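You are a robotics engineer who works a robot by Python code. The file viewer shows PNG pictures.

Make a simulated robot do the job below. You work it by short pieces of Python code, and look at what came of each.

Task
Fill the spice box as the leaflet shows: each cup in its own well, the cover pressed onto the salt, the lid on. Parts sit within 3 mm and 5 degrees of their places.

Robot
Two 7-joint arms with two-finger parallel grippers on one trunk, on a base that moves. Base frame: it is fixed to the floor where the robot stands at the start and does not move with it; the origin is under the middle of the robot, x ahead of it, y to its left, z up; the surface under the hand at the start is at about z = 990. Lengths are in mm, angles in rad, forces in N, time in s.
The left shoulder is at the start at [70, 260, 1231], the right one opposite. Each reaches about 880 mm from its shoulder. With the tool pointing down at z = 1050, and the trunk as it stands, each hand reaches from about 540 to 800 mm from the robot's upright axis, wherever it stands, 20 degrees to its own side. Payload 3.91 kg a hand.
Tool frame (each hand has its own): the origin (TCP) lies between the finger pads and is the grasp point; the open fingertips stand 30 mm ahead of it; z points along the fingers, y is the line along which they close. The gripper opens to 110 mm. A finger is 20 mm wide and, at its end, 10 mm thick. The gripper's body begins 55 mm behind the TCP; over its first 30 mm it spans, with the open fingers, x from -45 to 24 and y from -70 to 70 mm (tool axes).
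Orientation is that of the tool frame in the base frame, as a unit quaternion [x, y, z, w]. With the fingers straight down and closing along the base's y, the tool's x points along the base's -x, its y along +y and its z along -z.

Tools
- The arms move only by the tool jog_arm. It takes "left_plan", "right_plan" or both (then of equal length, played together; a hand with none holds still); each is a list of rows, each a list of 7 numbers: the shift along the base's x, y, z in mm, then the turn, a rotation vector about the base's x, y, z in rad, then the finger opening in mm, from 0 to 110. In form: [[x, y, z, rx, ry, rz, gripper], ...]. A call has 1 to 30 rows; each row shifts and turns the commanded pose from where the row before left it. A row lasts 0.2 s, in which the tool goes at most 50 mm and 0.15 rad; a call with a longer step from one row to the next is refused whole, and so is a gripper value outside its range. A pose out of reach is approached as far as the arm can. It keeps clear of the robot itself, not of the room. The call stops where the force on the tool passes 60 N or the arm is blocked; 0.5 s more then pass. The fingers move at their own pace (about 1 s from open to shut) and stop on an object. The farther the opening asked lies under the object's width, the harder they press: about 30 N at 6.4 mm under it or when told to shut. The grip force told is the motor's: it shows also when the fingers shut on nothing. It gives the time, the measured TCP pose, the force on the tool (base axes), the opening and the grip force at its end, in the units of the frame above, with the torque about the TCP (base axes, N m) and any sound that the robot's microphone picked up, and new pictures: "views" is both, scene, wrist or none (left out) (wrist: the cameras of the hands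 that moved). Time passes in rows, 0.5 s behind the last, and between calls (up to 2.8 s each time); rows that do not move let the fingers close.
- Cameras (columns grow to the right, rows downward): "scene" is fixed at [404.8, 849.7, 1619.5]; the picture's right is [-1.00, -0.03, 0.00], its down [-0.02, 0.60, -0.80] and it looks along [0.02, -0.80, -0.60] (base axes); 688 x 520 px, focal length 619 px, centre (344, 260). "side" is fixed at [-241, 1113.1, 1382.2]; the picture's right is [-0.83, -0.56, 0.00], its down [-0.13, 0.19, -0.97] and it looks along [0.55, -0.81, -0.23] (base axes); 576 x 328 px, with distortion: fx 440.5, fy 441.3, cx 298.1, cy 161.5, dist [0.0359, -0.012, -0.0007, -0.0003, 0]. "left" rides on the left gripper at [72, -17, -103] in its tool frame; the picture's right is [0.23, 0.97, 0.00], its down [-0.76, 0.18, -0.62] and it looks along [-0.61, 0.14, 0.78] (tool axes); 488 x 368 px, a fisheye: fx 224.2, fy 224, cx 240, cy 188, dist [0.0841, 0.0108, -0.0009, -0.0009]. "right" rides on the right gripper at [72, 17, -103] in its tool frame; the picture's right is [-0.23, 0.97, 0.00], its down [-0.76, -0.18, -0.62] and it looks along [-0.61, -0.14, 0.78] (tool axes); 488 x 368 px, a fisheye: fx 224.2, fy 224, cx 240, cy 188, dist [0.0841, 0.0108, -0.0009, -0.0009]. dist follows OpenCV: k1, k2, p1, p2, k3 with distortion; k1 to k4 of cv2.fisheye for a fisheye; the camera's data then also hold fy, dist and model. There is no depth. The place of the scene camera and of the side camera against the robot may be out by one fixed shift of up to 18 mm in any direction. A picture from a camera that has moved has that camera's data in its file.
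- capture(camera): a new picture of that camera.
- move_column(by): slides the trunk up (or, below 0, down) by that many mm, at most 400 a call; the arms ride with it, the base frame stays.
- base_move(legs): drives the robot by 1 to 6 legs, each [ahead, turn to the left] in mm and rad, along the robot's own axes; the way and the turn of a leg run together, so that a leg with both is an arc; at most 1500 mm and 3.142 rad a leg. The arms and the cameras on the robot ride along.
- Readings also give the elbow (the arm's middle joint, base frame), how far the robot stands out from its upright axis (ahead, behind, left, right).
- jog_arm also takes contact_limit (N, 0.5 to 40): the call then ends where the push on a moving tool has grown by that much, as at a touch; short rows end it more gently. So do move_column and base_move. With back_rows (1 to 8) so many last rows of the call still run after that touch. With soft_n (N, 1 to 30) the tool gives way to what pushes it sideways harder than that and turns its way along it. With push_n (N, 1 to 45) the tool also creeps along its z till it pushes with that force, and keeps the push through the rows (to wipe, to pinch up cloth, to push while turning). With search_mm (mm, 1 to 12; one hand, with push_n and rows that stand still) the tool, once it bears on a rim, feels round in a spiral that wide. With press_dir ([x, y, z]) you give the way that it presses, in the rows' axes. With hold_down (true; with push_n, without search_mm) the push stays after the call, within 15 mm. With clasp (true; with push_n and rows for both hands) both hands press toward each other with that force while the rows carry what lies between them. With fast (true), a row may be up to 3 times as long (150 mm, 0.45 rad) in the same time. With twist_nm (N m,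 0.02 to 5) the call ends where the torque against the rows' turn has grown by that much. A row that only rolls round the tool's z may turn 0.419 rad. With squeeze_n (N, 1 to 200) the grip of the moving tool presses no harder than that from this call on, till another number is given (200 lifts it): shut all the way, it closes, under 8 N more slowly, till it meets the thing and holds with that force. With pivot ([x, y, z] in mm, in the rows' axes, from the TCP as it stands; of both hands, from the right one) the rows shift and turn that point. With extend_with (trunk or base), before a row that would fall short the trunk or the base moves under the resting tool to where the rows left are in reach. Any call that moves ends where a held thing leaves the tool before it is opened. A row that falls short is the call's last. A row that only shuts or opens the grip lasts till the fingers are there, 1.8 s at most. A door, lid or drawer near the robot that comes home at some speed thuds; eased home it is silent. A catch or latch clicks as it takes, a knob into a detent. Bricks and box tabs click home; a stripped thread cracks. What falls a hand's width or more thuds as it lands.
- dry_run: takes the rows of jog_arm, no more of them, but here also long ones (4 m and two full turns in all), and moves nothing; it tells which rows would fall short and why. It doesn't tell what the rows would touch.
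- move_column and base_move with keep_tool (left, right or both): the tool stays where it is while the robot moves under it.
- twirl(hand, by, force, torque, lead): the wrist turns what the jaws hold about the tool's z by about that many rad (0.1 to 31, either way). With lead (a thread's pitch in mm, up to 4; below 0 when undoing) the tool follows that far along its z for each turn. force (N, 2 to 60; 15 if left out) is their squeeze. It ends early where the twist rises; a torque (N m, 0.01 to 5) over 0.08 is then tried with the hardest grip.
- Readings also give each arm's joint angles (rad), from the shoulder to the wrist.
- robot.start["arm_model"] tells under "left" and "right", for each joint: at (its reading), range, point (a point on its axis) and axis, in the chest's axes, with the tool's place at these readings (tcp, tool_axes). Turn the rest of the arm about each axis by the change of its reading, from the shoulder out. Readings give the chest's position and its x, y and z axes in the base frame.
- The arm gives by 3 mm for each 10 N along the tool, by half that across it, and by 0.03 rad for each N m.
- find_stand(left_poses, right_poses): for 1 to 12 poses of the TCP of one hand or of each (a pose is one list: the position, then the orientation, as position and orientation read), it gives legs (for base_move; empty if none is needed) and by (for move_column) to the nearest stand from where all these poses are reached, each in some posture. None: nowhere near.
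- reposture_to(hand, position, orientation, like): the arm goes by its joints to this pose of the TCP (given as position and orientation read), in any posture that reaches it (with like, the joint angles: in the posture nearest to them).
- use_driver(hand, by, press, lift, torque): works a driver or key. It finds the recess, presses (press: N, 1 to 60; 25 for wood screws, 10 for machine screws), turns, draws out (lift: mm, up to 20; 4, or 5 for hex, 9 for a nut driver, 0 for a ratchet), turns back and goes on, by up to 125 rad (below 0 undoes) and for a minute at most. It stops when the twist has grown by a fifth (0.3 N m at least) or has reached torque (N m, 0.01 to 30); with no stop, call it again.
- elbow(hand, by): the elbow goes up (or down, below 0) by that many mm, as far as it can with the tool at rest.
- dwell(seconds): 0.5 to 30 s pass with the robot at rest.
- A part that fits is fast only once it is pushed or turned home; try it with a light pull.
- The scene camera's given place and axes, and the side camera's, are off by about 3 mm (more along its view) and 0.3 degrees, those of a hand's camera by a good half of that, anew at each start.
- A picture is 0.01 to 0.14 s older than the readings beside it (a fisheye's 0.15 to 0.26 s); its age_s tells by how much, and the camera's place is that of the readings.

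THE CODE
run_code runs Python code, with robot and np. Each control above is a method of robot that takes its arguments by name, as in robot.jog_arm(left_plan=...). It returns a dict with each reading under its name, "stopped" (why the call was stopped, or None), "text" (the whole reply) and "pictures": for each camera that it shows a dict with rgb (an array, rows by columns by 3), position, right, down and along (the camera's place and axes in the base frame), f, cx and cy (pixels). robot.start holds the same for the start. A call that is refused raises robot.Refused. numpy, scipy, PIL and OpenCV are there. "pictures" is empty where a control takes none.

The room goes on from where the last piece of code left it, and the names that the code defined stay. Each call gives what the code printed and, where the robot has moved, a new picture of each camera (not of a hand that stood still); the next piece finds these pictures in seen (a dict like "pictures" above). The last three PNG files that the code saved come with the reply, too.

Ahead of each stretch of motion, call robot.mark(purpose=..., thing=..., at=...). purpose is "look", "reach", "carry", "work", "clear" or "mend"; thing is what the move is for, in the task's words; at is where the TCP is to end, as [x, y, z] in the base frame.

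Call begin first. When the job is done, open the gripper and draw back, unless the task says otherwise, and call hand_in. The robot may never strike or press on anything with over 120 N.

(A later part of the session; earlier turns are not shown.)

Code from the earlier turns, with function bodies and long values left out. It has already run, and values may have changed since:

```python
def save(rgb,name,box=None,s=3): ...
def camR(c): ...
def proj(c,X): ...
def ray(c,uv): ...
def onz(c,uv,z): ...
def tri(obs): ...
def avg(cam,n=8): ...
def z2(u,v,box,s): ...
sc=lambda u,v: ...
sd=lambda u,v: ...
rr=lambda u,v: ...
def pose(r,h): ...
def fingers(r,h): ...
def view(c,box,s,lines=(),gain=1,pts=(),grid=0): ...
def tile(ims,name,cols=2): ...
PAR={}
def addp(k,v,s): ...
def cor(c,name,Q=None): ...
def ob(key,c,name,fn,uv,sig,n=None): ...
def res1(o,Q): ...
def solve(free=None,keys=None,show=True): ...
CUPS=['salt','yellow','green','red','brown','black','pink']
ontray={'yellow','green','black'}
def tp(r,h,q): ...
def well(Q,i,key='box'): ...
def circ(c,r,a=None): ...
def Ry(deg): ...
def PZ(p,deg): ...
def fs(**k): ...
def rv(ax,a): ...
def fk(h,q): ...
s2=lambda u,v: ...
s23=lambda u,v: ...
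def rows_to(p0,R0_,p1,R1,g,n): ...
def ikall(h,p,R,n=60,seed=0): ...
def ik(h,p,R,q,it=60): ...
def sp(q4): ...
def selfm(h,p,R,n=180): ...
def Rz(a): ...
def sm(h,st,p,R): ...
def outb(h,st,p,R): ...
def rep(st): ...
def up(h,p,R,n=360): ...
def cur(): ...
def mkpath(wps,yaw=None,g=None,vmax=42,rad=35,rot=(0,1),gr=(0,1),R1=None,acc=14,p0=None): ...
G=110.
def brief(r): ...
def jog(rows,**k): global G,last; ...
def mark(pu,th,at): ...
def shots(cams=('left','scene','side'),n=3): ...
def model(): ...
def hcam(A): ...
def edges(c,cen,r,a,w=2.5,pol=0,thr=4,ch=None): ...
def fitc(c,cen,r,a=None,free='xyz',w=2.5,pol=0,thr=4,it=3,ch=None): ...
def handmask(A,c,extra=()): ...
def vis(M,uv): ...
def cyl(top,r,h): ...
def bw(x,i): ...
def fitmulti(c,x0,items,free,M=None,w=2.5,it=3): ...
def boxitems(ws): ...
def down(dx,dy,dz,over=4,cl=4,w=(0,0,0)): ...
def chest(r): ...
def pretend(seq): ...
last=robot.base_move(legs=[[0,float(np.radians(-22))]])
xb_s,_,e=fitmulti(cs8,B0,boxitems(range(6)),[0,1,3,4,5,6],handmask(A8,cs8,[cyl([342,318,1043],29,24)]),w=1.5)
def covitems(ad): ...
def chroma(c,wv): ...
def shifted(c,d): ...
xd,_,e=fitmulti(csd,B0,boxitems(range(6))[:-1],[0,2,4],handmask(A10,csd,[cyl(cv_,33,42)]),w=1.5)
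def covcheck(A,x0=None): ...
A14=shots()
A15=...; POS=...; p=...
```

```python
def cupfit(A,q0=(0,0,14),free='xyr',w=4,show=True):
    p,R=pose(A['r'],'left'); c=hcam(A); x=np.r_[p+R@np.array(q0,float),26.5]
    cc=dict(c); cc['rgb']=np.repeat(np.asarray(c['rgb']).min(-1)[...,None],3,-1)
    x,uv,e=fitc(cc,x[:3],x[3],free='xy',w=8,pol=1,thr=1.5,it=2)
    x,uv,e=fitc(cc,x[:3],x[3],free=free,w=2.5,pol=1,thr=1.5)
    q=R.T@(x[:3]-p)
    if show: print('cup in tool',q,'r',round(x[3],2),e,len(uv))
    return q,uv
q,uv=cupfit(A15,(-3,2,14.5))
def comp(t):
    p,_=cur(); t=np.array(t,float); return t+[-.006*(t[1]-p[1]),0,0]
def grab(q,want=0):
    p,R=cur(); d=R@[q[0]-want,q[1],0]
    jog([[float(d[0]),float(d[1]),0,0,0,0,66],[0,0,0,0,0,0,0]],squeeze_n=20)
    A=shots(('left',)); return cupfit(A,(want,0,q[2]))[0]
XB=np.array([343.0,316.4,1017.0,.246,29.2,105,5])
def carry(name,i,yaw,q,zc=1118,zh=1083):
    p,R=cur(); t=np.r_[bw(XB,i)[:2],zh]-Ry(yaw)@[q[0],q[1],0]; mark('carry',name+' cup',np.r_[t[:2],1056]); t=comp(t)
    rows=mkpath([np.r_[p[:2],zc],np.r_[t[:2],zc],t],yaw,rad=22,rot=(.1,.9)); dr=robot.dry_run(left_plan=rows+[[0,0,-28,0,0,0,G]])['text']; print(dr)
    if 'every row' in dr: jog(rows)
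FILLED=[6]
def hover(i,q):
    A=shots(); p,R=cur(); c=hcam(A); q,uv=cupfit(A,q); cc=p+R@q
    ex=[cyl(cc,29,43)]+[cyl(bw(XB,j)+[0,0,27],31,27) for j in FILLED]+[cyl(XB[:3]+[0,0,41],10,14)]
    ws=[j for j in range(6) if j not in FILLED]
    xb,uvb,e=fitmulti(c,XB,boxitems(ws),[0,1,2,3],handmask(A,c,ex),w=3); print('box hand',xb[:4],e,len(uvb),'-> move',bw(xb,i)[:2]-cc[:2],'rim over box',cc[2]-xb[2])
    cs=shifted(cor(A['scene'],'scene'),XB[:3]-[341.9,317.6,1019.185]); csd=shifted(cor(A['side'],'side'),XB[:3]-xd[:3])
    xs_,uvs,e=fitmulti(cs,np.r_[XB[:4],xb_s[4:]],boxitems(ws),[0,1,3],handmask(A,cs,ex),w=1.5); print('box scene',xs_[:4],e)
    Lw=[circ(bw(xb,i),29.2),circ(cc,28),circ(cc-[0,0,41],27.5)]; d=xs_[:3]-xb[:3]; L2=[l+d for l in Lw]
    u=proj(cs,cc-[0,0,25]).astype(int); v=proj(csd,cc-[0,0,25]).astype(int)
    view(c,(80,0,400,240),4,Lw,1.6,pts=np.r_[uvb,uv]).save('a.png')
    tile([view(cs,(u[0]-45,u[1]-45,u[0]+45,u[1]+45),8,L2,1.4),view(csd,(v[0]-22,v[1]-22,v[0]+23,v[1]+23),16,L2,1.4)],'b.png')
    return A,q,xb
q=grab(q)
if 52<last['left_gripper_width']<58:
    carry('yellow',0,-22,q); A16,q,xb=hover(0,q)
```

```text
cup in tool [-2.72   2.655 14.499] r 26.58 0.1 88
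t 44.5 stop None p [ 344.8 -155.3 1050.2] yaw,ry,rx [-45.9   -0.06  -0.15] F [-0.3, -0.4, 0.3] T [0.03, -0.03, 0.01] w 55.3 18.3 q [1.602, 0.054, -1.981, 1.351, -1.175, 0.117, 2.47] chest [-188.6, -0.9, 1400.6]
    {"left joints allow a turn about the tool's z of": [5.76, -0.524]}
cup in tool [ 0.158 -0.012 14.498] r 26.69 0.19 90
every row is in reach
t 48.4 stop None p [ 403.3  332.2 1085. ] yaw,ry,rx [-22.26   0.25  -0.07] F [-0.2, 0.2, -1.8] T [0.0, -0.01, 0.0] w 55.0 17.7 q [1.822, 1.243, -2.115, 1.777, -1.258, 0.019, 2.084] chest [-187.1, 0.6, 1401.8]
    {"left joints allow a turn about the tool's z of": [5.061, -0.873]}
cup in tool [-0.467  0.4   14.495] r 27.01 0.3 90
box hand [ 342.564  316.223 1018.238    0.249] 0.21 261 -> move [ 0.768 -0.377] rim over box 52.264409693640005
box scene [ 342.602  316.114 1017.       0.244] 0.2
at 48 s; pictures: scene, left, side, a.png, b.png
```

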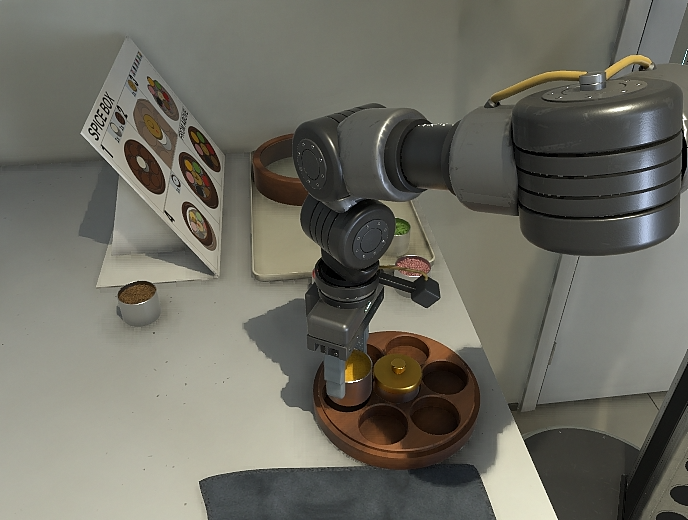

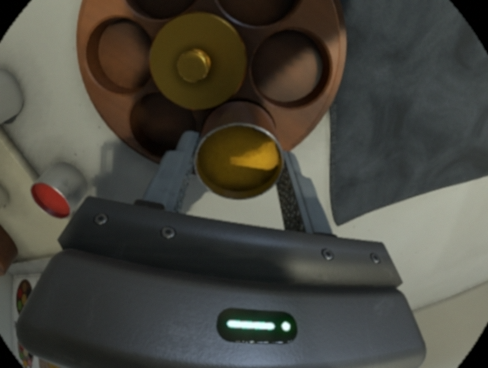

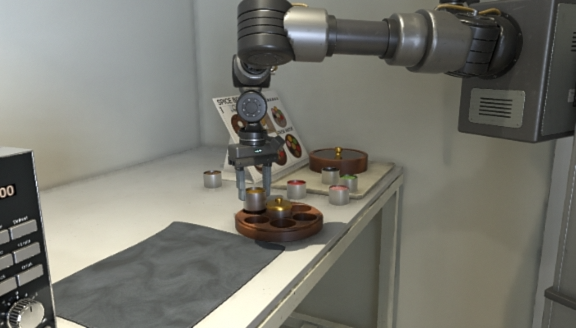

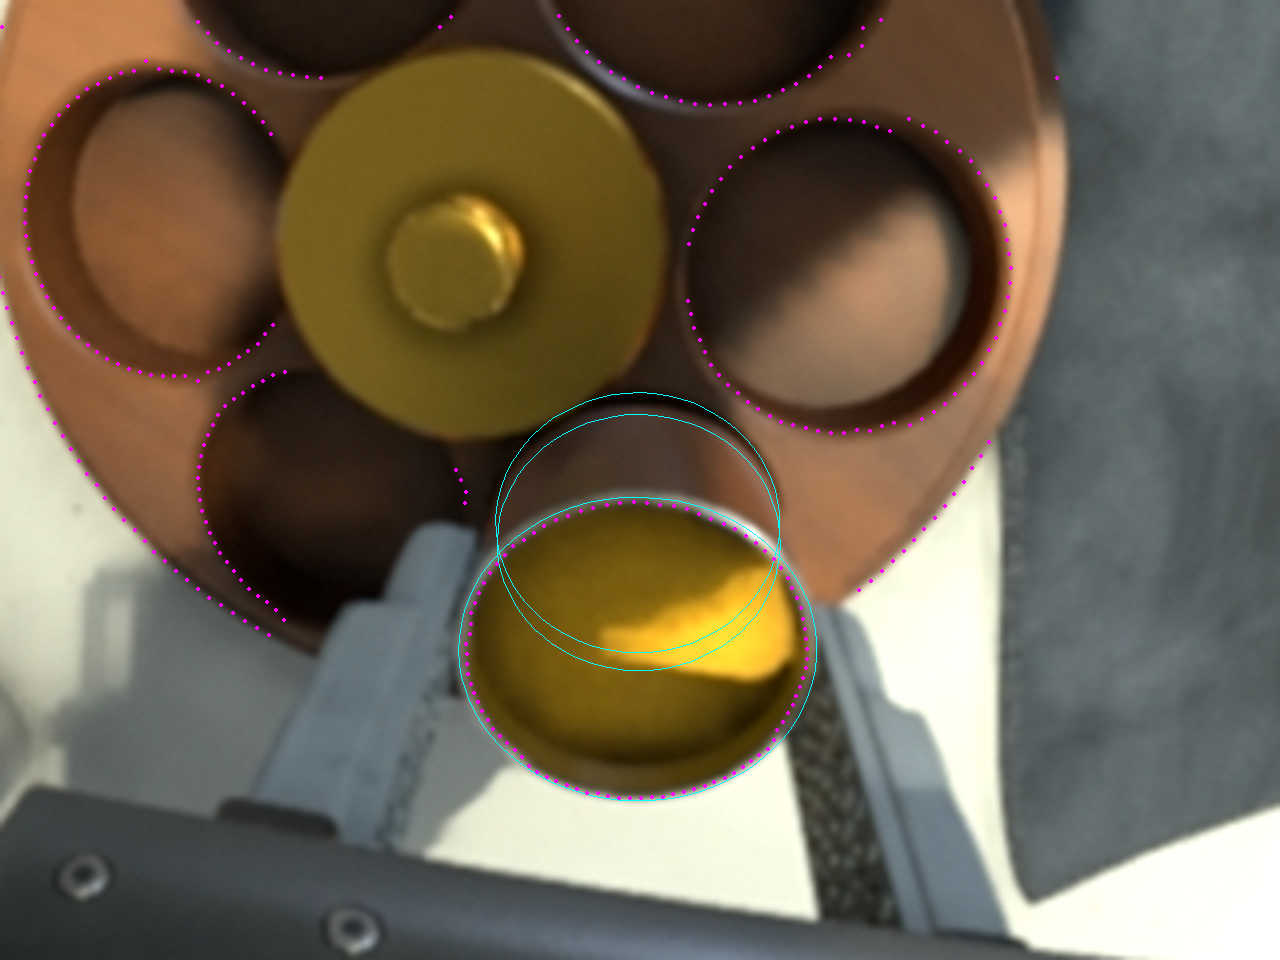

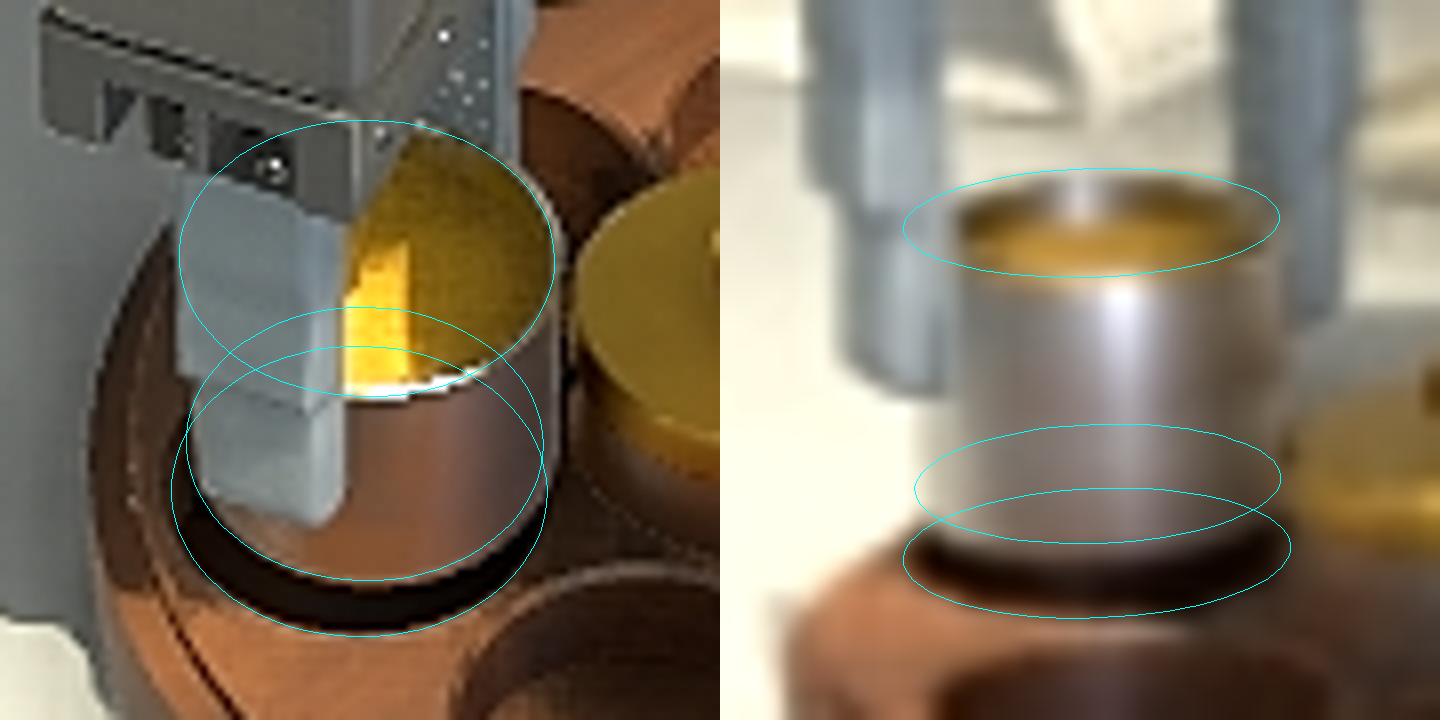

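```python
def seat(name,i,dx,dy,dz,op=63):
    z0=cur()[0][2]; r=down(dx,dy,dz); p,R=cur(); print('sank',z0-p[2])
    ok=z0-p[2]>dz-3 and np.hypot(*r['left_force'][:2])<3
    if ok:
        mark('clear',name+' cup',p+[0,0,35]); jog([[0,0,0,0,0,0,op]]); FILLED.append(i)
    return ok
def reach(name,yaw,want=0,zc=1104):
    p,R=cur(); t=POS[name]-Ry(yaw)@[want,0,0]; mark('reach',name+' cup',t); t=comp(t)
    wp=[np.r_[p[:2],zc],np.r_[t[:2],1097],t]; Lh=np.linalg.norm(t[:2]-p[:2])+90
    rows=mkpath(wp,yaw,76,rad=22,gr=(36/Lh,.7),rot=(30/Lh,.85)); dr=robot.dry_run(left_plan=rows)['text']; print(dr)
    if 'every row' in dr:
        jog(rows); A=shots(); q,uv=cupfit(A,(want,0,14.5)); p,R=cur()
        tile([view(hcam(A),(165,95,315,225),5,[circ(p+R@q,28)],1.3,pts=uv),view(A['scene'],(305,320,490,475),4)],'a.png'); return q
if seat('yellow',0,1.7,-.3,28): q=reach('red',-60)
```

```text
t 51.0 stop stopped in row 10 (left hand): the force on the tool changed by as much as was asked; the commanded pose now lies on the row's line, as far along as the tool got p [ 405.5  333.5 1055.7] yaw,ry,rx [-22.26  -0.02   0.11] F [0.2, -0.1, 1.2] T [-0.02, -0.04, 0.0] w 55.0 17.6 q [1.742, 1.223, -2.121, 1.742, -1.18, -0.009, 2.068] chest [-187.4, 0.3, 1401.8]
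    {"left joints allow a turn about the tool's z of": [5.061, -0.873], 'stopped in row 10 (left hand)': "the force on the tool changed by as much as was asked; the commanded pose now lies on the row's line, as far along as the tool got"}
sank 29.299999999999955
t 51.7 stop None p [ 405.6  333.7 1055.5] yaw,ry,rx [-22.15  -0.02   0.11] F [0.3, -0.7, -0.4] T [-0.02, 0.0, 0.03] w 63.4 0.0 q [1.742, 1.225, -2.121, 1.744, -1.18, -0.01, 2.068] chest [-187.2, 0.4, 1401.8]
    {'left_mean force': [-0.24, 0.15, 0.55], 'right_mean force': [0.18, -0.18, 0.02], "left joints allow a turn about the tool's z of": [5.061, -0.873]}
every row is in reach
t 54.6 stop None p [ 436.3  104.9 1044.6] yaw,ry,rx [-60.     0.36   0.07] F [-0.4, -0.6, -0.3] T [-0.02, 0.01, -0.02] w 76.0 0.1 q [1.651, 0.674, -2.061, 1.604, -1.131, 0.054, 1.834] chest [-189.3, -0.5, 1398.7]
    {"left joints allow a turn about the tool's z of": [4.887, -1.222]}
cup in tool [ 0.938  0.672 14.501] r 26.74 0.11 90
at 55 s; pictures: scene, left, side, a.png
```

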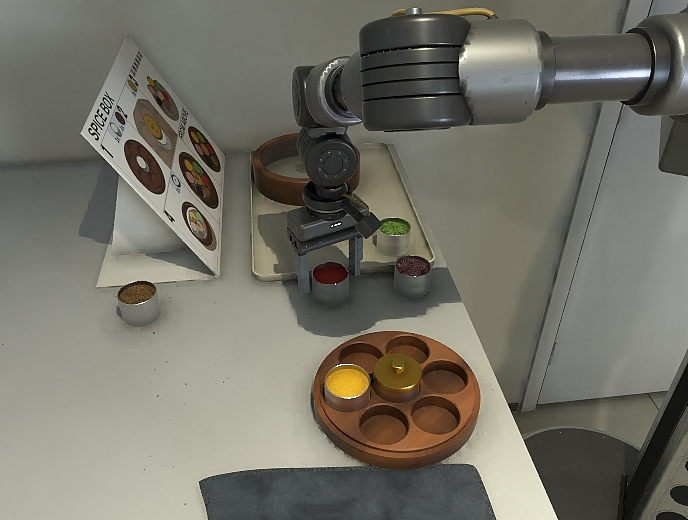

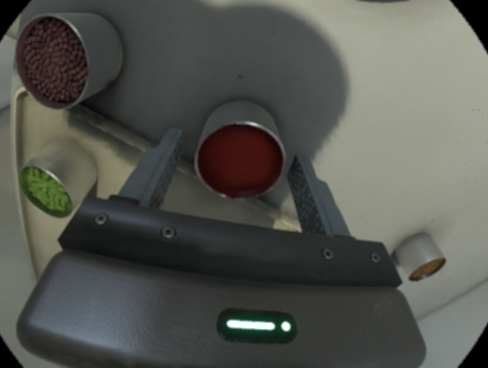

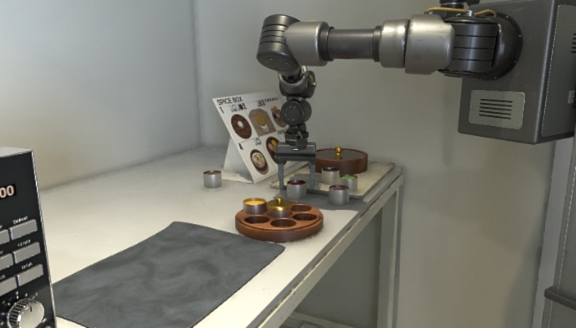

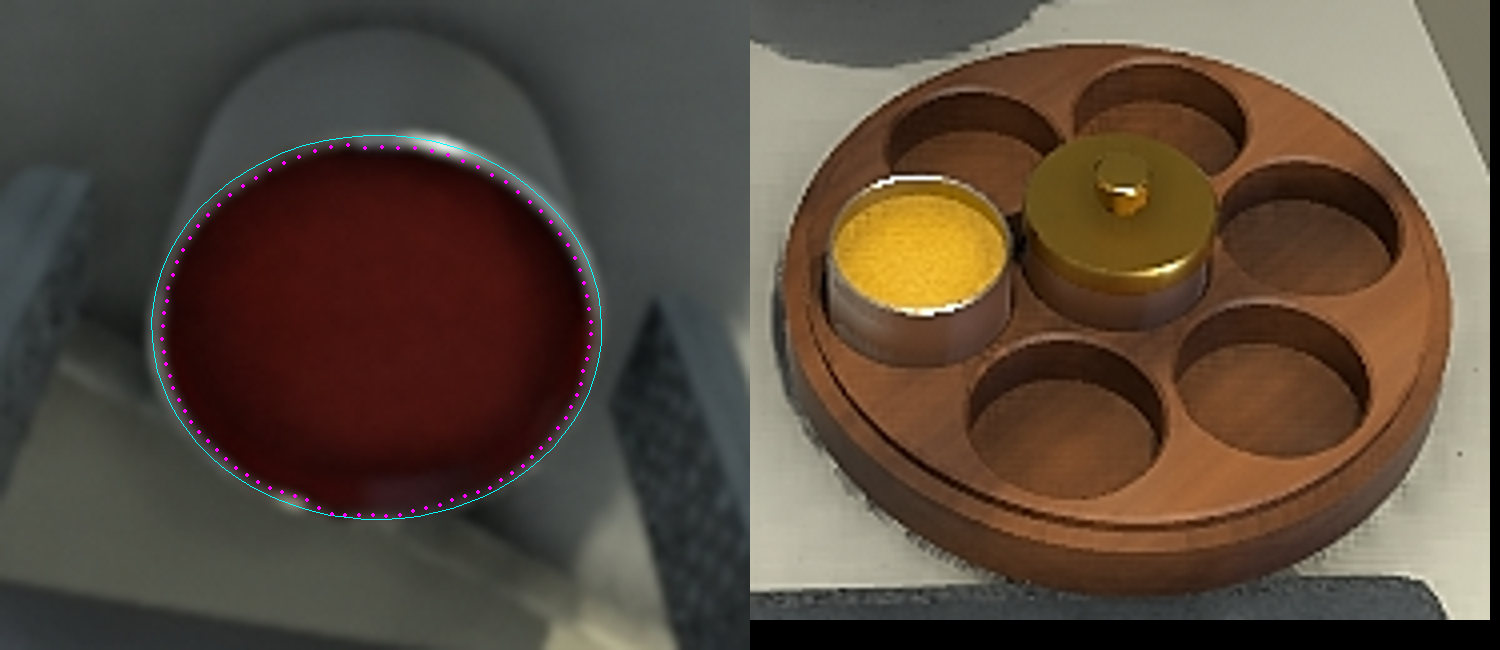

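```python
def grab(q,want=0,tol=1.6):
    p,R=cur(); d=R@[q[0]-want,q[1],0]; mv=np.linalg.norm(d)>tol
    jog(([[float(d[0]),float(d[1]),0,0,0,0,66]] if mv else [])+[[0,0,0,0,0,0,0]],squeeze_n=20)
    A=shots(('left',)); return cupfit(A,(want if mv else q[0],0,q[2]))[0]
q0=grab(q)
if 52<last['left_gripper_width']<58:
    carry('red',4,-70,q0,zc=1102); A17,q,xb=hover(4,q0); print('grip diff',cur()[1]@(q-q0))
```

```text
t 55.9 stop None p [ 436.   105.1 1044.1] yaw,ry,rx [-60.     0.1    0.06] F [-0.3, -0.1, 0.5] T [-0.01, 0.01, -0.01] w 55.2 17.7 q [1.651, 0.675, -2.061, 1.609, -1.131, 0.047, 1.838] chest [-189.2, -0.2, 1398.7]
    {'left_mean force': [-0.06, -0.24, 0.16], 'right_mean force': [-0.2, 0.28, -0.06], "left joints allow a turn about the tool's z of": [4.887, -1.222]}
cup in tool [ 1.57   0.109 14.502] r 26.72 0.19 90
every row is in reach
t 58.3 stop None p [ 324.7  254.3 1083.4] yaw,ry,rx [-69.89   0.16  -0.03] F [0.5, 0.1, 0.1] T [-0.02, 0.0, -0.01] w 55.3 17.7 q [1.815, 1.171, -2.128, 2.162, -1.241, -0.099, 1.682] chest [-188.5, 0.6, 1402.3]
    {"left joints allow a turn about the tool's z of": [4.712, -1.222]}
cup in tool [ 1.527  0.043 14.502] r 26.77 0.2 90
box hand [ 340.841  315.865 1018.445    0.251] 0.29 216 -> move [-0.577 -1.51 ] rim over box 50.45367334841626
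box scene [ 342.213  315.792 1017.       0.254] 0.21
grip diff [-0.047 -0.064  0.   ]
at 58 s; pictures: scene, left, side, a.png, b.png
```

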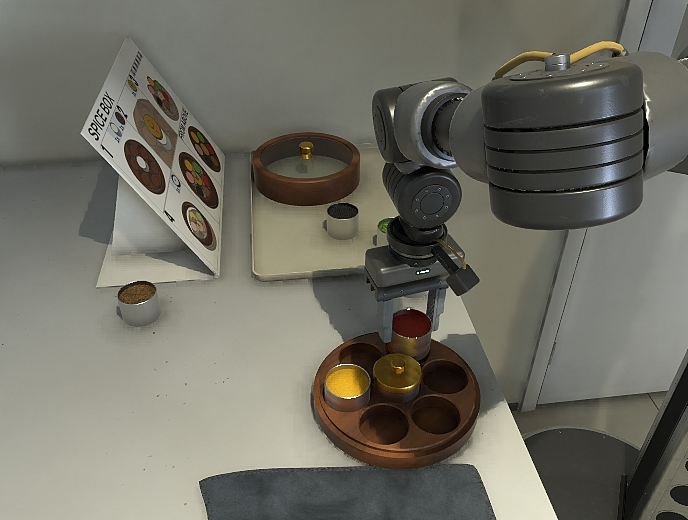

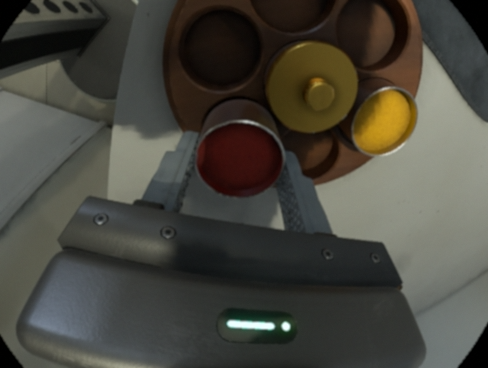

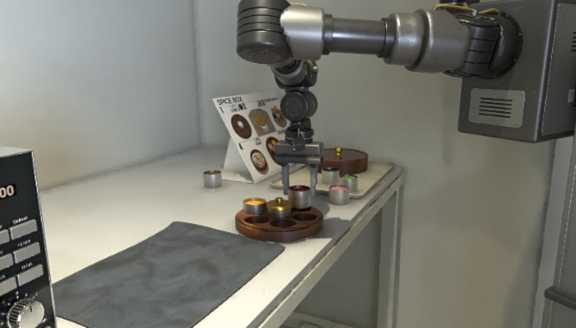

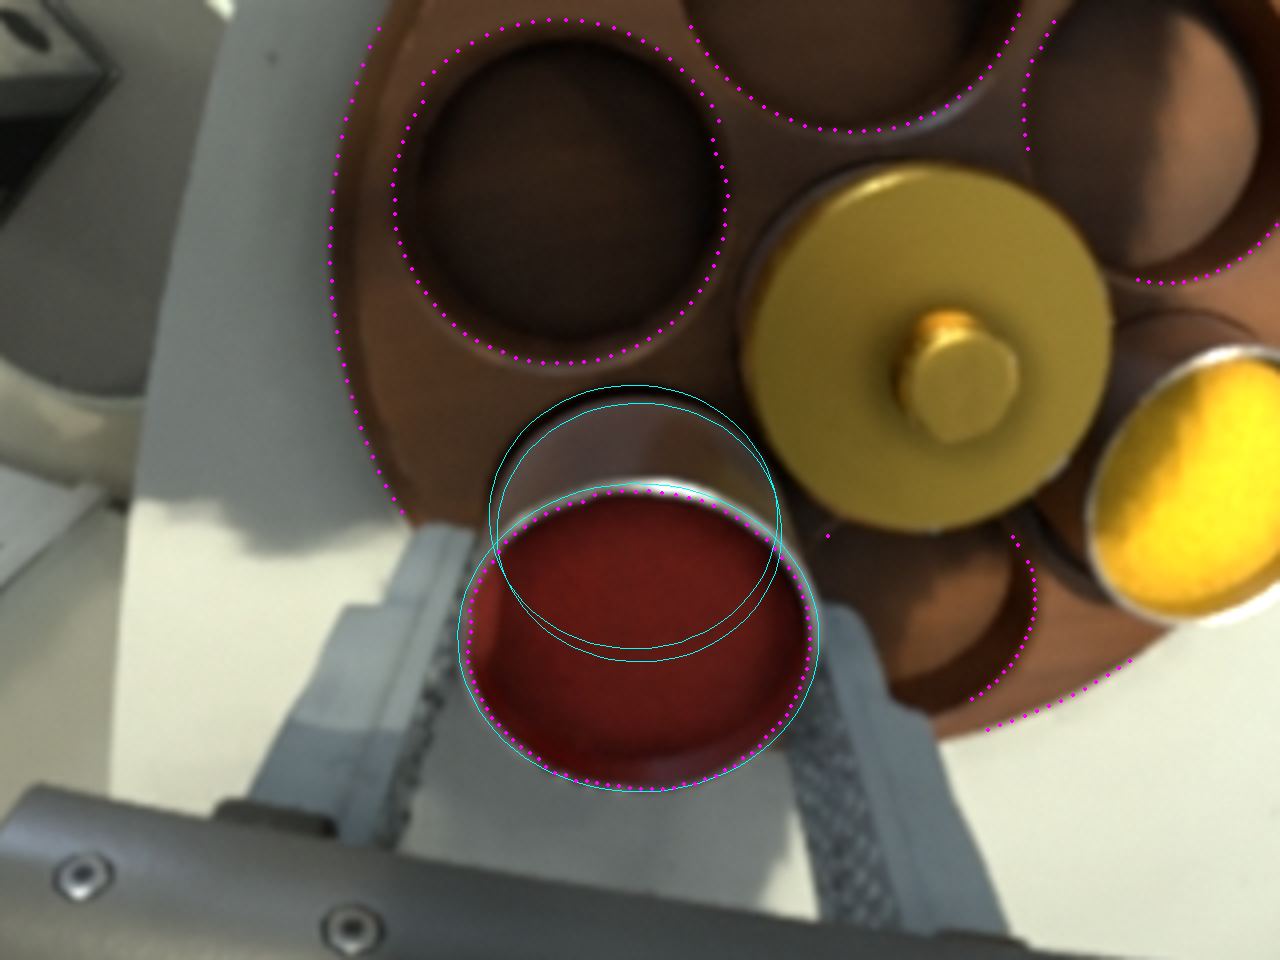

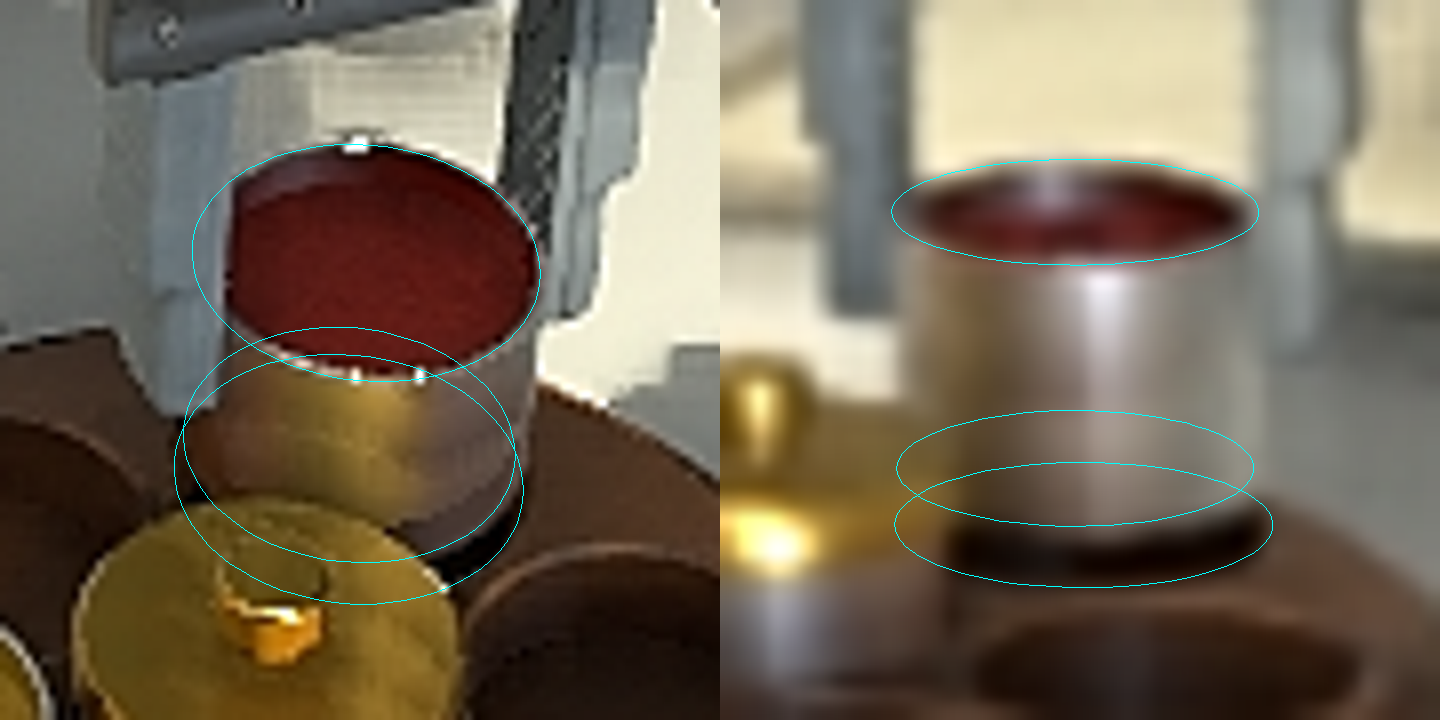

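```python
if seat('red',4,-.2,-1.25,26.5): q=reach('green',-46,want=5)
```

```text
t 61.4 stop stopped in row 12 (left hand): the force on the tool changed by as much as was asked; the commanded pose now lies on the row's line, as far along as the tool got p [ 326.1  252.9 1055. ] yaw,ry,rx [-69.89   0.16  -0.03] F [0.1, 0.0, 0.7] T [0.04, -0.03, -0.01] w 55.3 17.9 q [1.731, 1.148, -2.133, 2.126, -1.176, -0.155, 1.662] chest [-188.7, 0.7, 1402.2]
    {"left joints allow a turn about the tool's z of": [4.538, -1.222], 'stopped in row 12 (left hand)': "the force on the tool changed by as much as was asked; the commanded pose now lies on the row's line, as far along as the tool got"}
sank 28.40000000000009
t 61.9 stop None p [ 326.4  253.1 1054.7] yaw,ry,rx [-69.89   0.16  -0.03] F [0.0, 0.6, 0.1] T [0.0, -0.01, 0.05] w 63.3 0.0 q [1.731, 1.148, -2.135, 2.126, -1.176, -0.155, 1.662] chest [-188.5, 0.8, 1402.3]
    {'left_mean force': [0.16, 0.16, 0.09], 'right_mean force': [0.13, -0.16, -0.34], "left joints allow a turn about the tool's z of": [4.538, -1.222]}
every row is in reach
t 64.8 stop None p [ 336.5  -23.9 1049.6] yaw,ry,rx [-46.05  -0.04   0.11] F [-0.1, -0.4, 0.2] T [-0.07, 0.01, 0.03] w 75.3 0.1 q [1.616, 0.393, -1.979, 1.784, -1.18, -0.04, 2.524] chest [-188.3, 0.1, 1402.3]
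    {"left joints allow a turn about the tool's z of": [5.585, -0.524]}
cup in tool [ 6.804  2.532 14.506] r 26.67 0.2 90
at 65 s; pictures: scene, left, side, a.png
```

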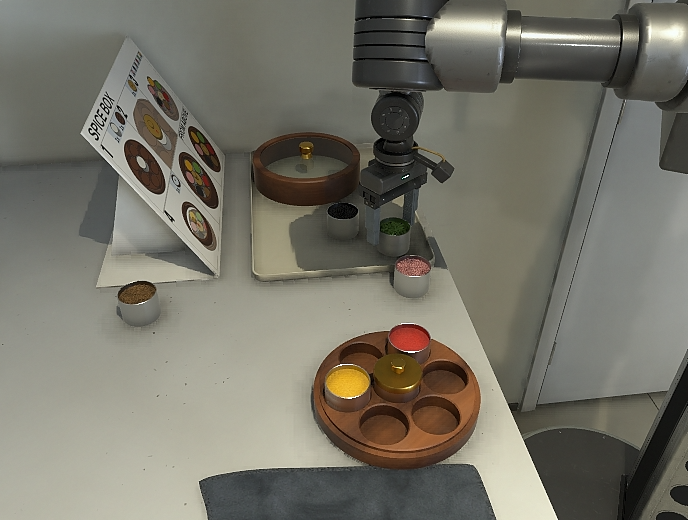

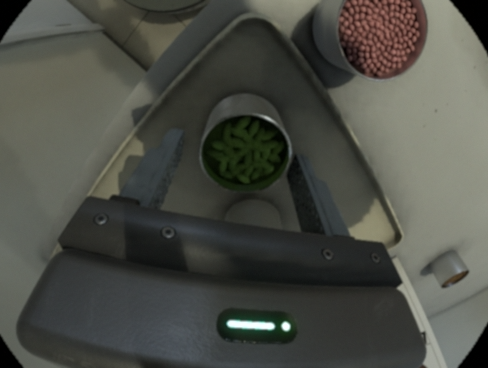

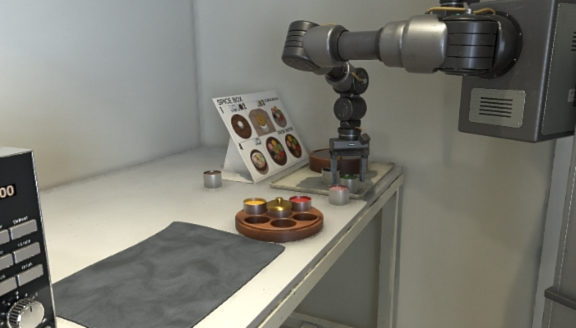

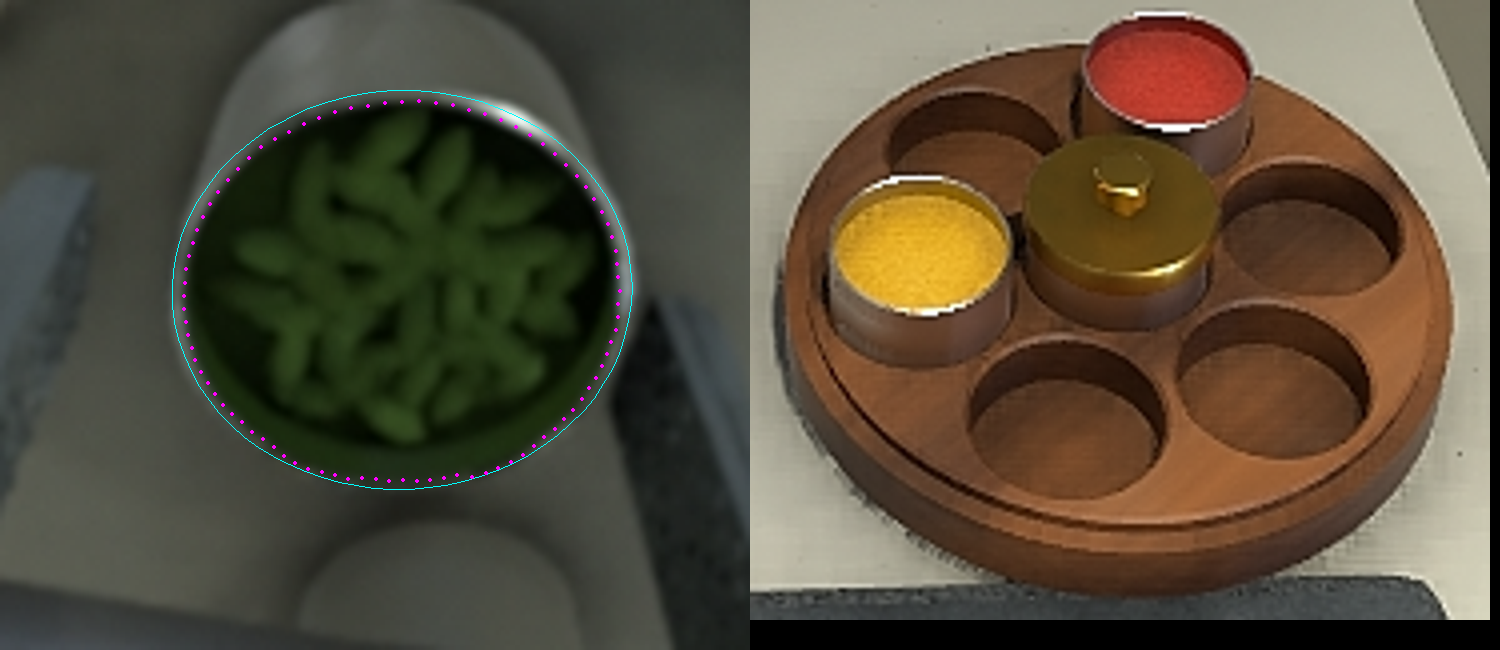

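```python
XB[:2]=[342.2,316.0]; XB[3]=.252
q0=grab(q,want=4.8)
if 52<last['left_gripper_width']<58:
    carry('green',5,-45.6,q0,zc=1113); A18,q,xb=hover(5,q0); print('grip diff',cur()[1]@(q-q0))
```

```text
t 66.4 stop None p [ 336.2  -20.9 1049. ] yaw,ry,rx [-46.05  -0.15   0.06] F [-0.2, -0.6, 0.2] T [-0.02, 0.01, 0.02] w 55.0 17.1 q [1.614, 0.403, -1.979, 1.796, -1.182, -0.047, 2.527] chest [-187.9, 0.4, 1402.3]
    {"left joints allow a turn about the tool's z of": [5.585, -0.524]}
cup in tool [ 3.704  0.1   14.507] r 26.78 0.2 90
every row is in reach
t 69.3 stop None p [ 388.7  268.2 1083.3] yaw,ry,rx [-45.65   0.04  -0.11] F [0.4, -0.5, -1.0] T [-0.01, -0.04, -0.01] w 55.0 17.0 q [1.803, 1.136, -2.105, 1.908, -1.232, -0.012, 1.902] chest [-189.3, -0.4, 1401.1]
    {"left joints allow a turn about the tool's z of": [4.887, -1.047]}
cup in tool [ 3.251  0.31  14.507] r 27.06 0.3 90
box hand [ 342.91   315.941 1017.388    0.255] 0.21 86 -> move [ 1.24  -0.314] rim over box 51.40157556956626
box scene [ 341.222  315.473 1017.       0.251] 0.19
grip diff [ 0.467 -0.177 -0.   ]
at 69 s; pictures: scene, left, side, a.png, b.png
```

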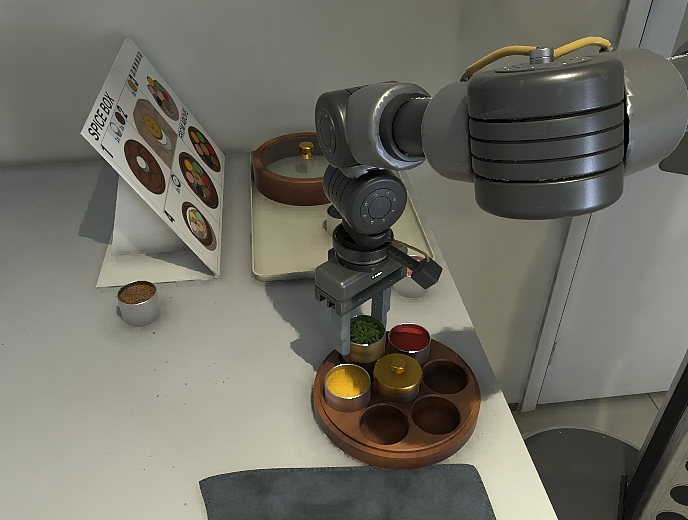

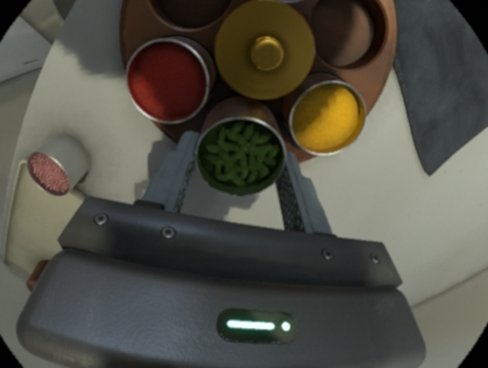

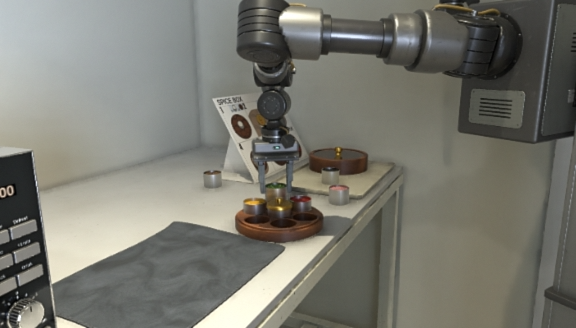

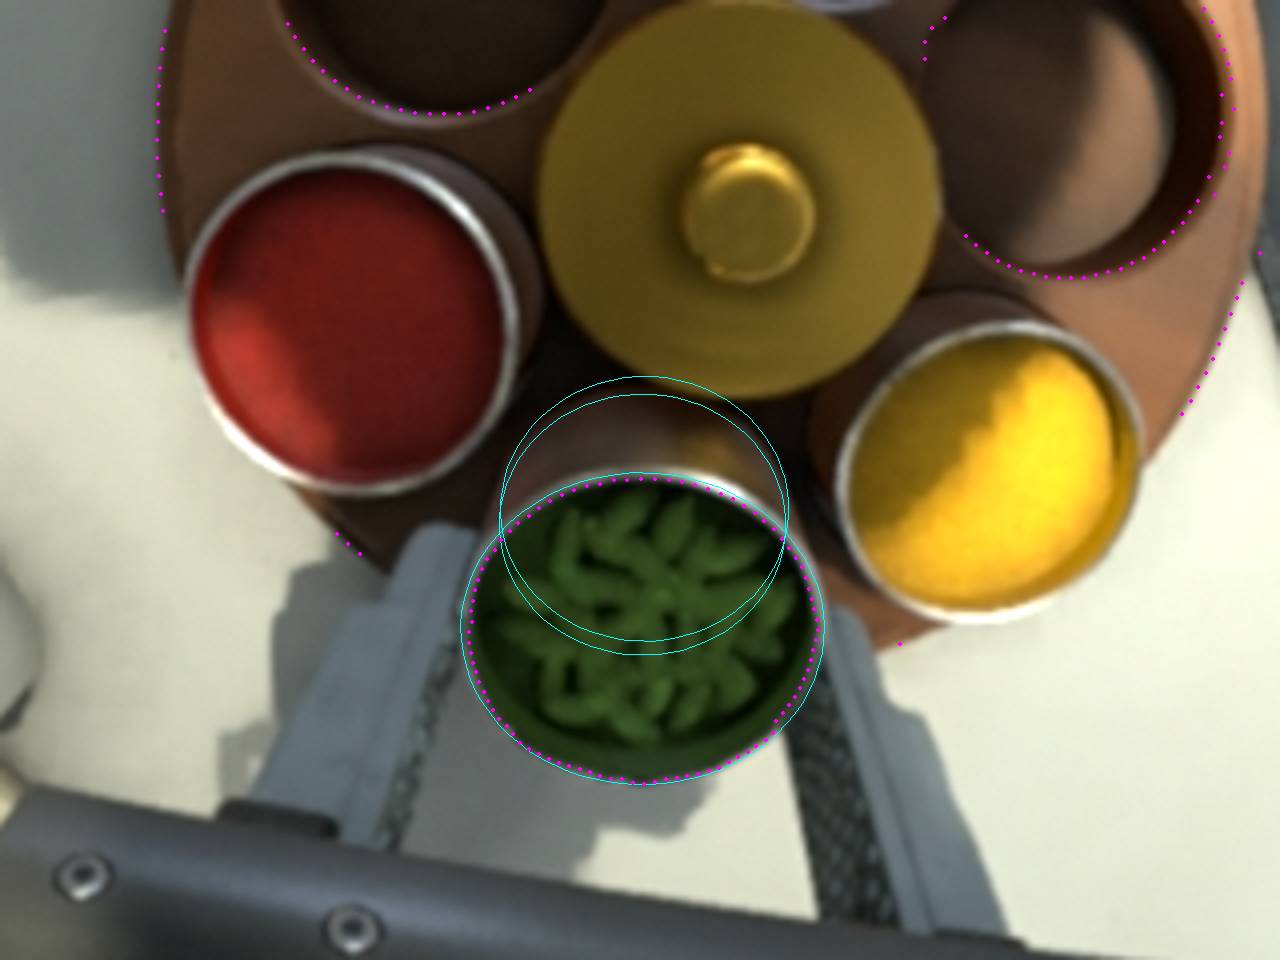

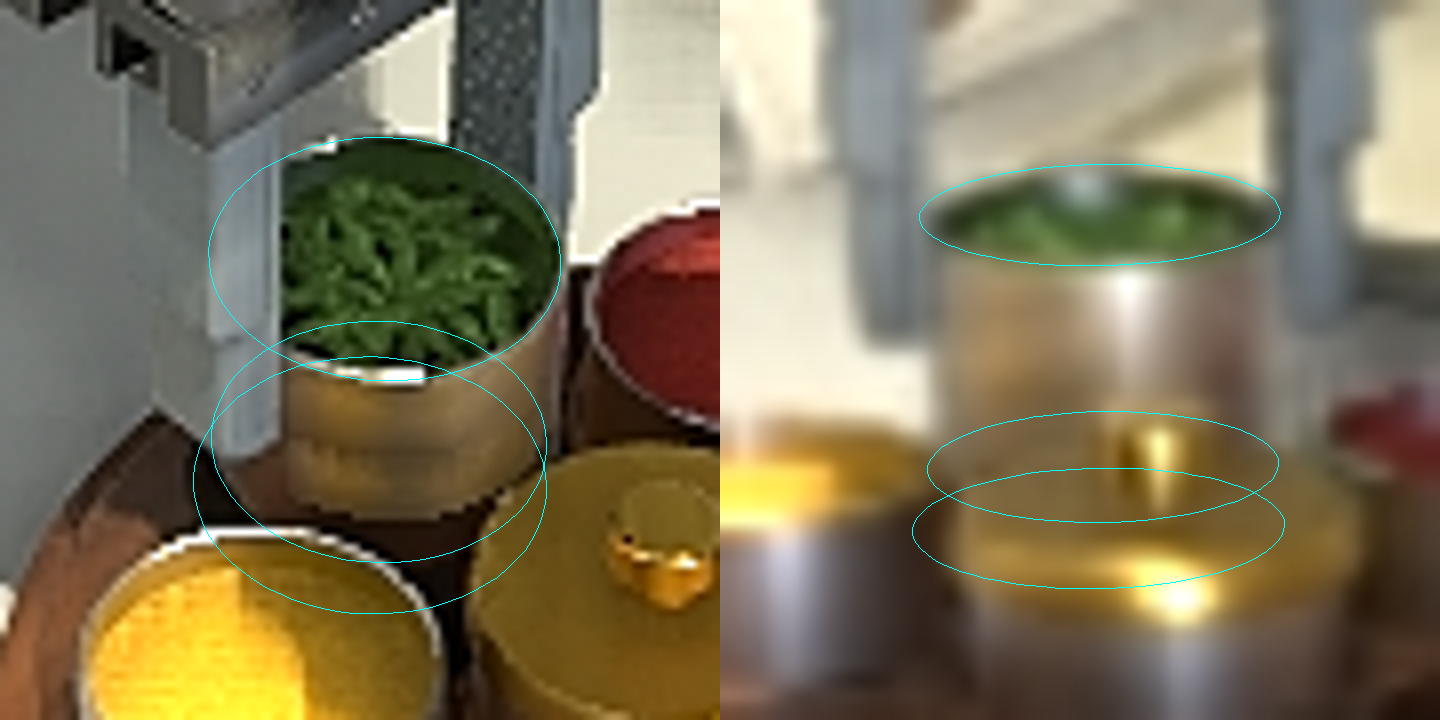

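```python
c=hcam(A18)
for j in(0,4):
    cc=dict(c); cc['rgb']=np.repeat(c['rgb'].min(-1)[...,None],3,-1); x_,_,e=fitc(cc,bw(xb,j)+[0,0,24],26.7,free='xyz',pol=1); print(j,x_[:3]-bw(xb,j),e)
if seat('green',5,1.65,-.4,27.5,op=60): q=reach('pink',-62)
```

```text
0 [ 0.44   0.636 23.47 ] 0.19
4 [-1.278 -1.544 21.995] 0.1
t 72.2 stop stopped in row 12 (left hand): the force on the tool changed by as much as was asked; the commanded pose now lies on the row's line, as far along as the tool got p [ 388.7  269.  1054.9] yaw,ry,rx [-45.54   0.04  -0.11] F [-0.3, -0.3, 1.7] T [0.02, -0.01, -0.03] w 55.0 17.1 q [1.726, 1.119, -2.108, 1.866, -1.168, -0.047, 1.88] chest [-189.5, -0.3, 1401.0]
    {"left joints allow a turn about the tool's z of": [4.887, -1.047], 'stopped in row 12 (left hand)': "the force on the tool changed by as much as was asked; the commanded pose now lies on the row's line, as far along as the tool got"}
sank 28.399999999999864
t 73.5 stop None p [ 388.7  269.5 1054.4] yaw,ry,rx [-45.54   0.04  -0.11] F [0.2, -0.7, -0.3] T [0.01, 0.02, 0.03] w 60.0 0.1 q [1.724, 1.119, -2.108, 1.866, -1.168, -0.047, 1.878] chest [-189.4, -0.1, 1401.1]
    {'left_mean force': [0.3, 0.0, 0.04], 'right_mean force': [-0.03, 0.11, 0.12], "left joints allow a turn about the tool's z of": [4.887, -1.047]}
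every row is in reach
t 76.0 stop None p [ 308.6   81.  1046.3] yaw,ry,rx [-61.75  -0.26  -0.02] F [-0.8, -0.8, -1.1] T [0.01, 0.03, -0.02] w 76.0 0.0 q [1.628, 0.667, -2.033, 2.08, -1.171, -0.166, 2.246] chest [-189.6, -0.6, 1401.6]
    {"left joints allow a turn about the tool's z of": [5.236, -0.698]}
cup in tool [ 0.86  -0.962 14.494] r 26.83 0.2 88
at 76 s; pictures: scene, left, side, a.png
```

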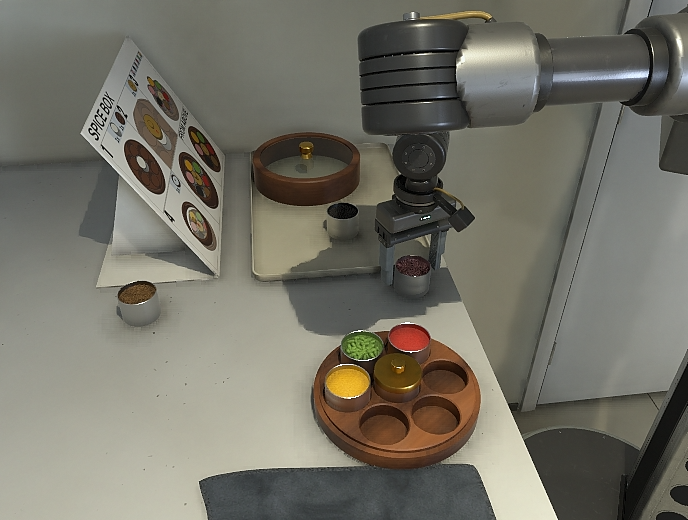

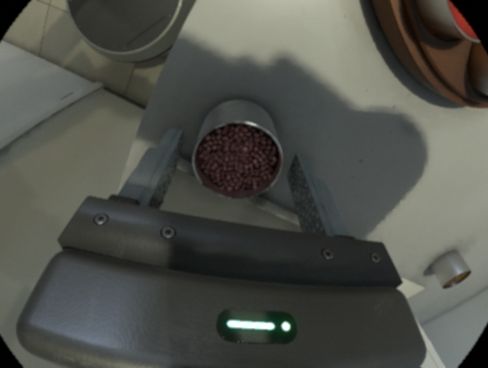

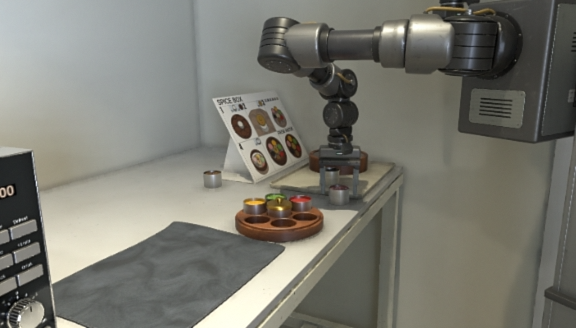

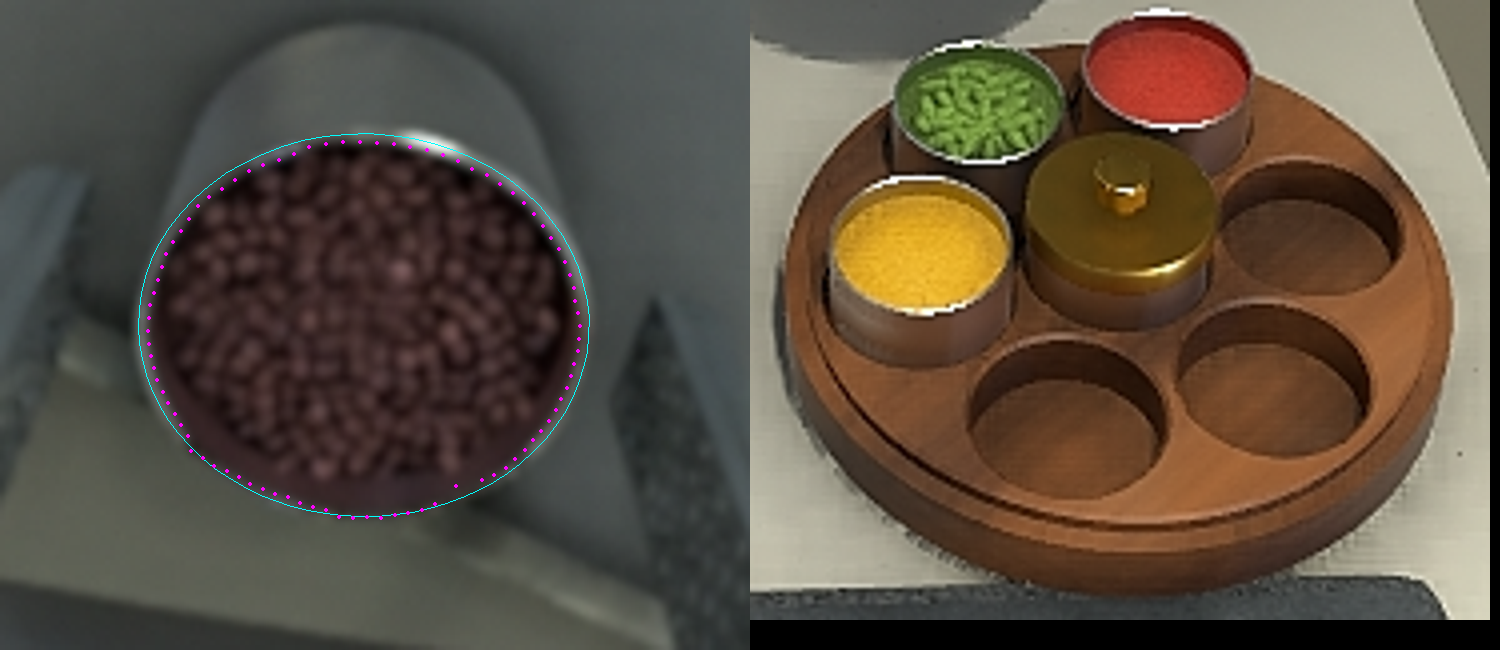

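```python
q0=grab(q)
if 52<last['left_gripper_width']<58:
    carry('pink',1,-74,q0,zc=1127); A19,q,xb=hover(1,q0); print('grip diff',cur()[1]@(q-q0))
```

```text
t 77.3 stop None p [ 310.8   83.4 1044.3] yaw,ry,rx [-61.75  -0.1   -0.06] F [-0.8, -0.5, -0.1] T [-0.01, 0.0, -0.04] w 55.0 17.9 q [1.627, 0.667, -2.033, 2.079, -1.171, -0.164, 2.243] chest [-189.5, -0.3, 1401.5]
    {'left_mean force': [0.21, -0.3, 0.37], 'right_mean force': [0.03, -0.11, -0.32], "left joints allow a turn about the tool's z of": [5.236, -0.698]}
cup in tool [ 2.357  0.125 14.492] r 26.75 0.29 87
every row is in reach
t 80.4 stop None p [ 357.4  373.6 1083.7] yaw,ry,rx [-74.15   0.02   0.16] F [0.9, -0.2, -1.3] T [-0.01, 0.02, 0.04] w 55.0 17.6 q [1.936, 1.412, -2.197, 1.909, -1.302, -0.037, 1.136] chest [-186.9, 0.1, 1400.6]
    {"left joints allow a turn about the tool's z of": [4.014, -1.745]}
cup in tool [ 2.645  0.18  14.493] r 26.65 0.21 79
box hand [ 340.795  315.432 1017.387    0.26 ] 0.2 188 -> move [0.654 0.979] rim over box 51.82808222229187
box scene [ 340.99   314.913 1017.       0.248] 0.21
grip diff [-0.025  0.292  0.   ]
at 80 s; pictures: scene, left, side, a.png, b.png
```

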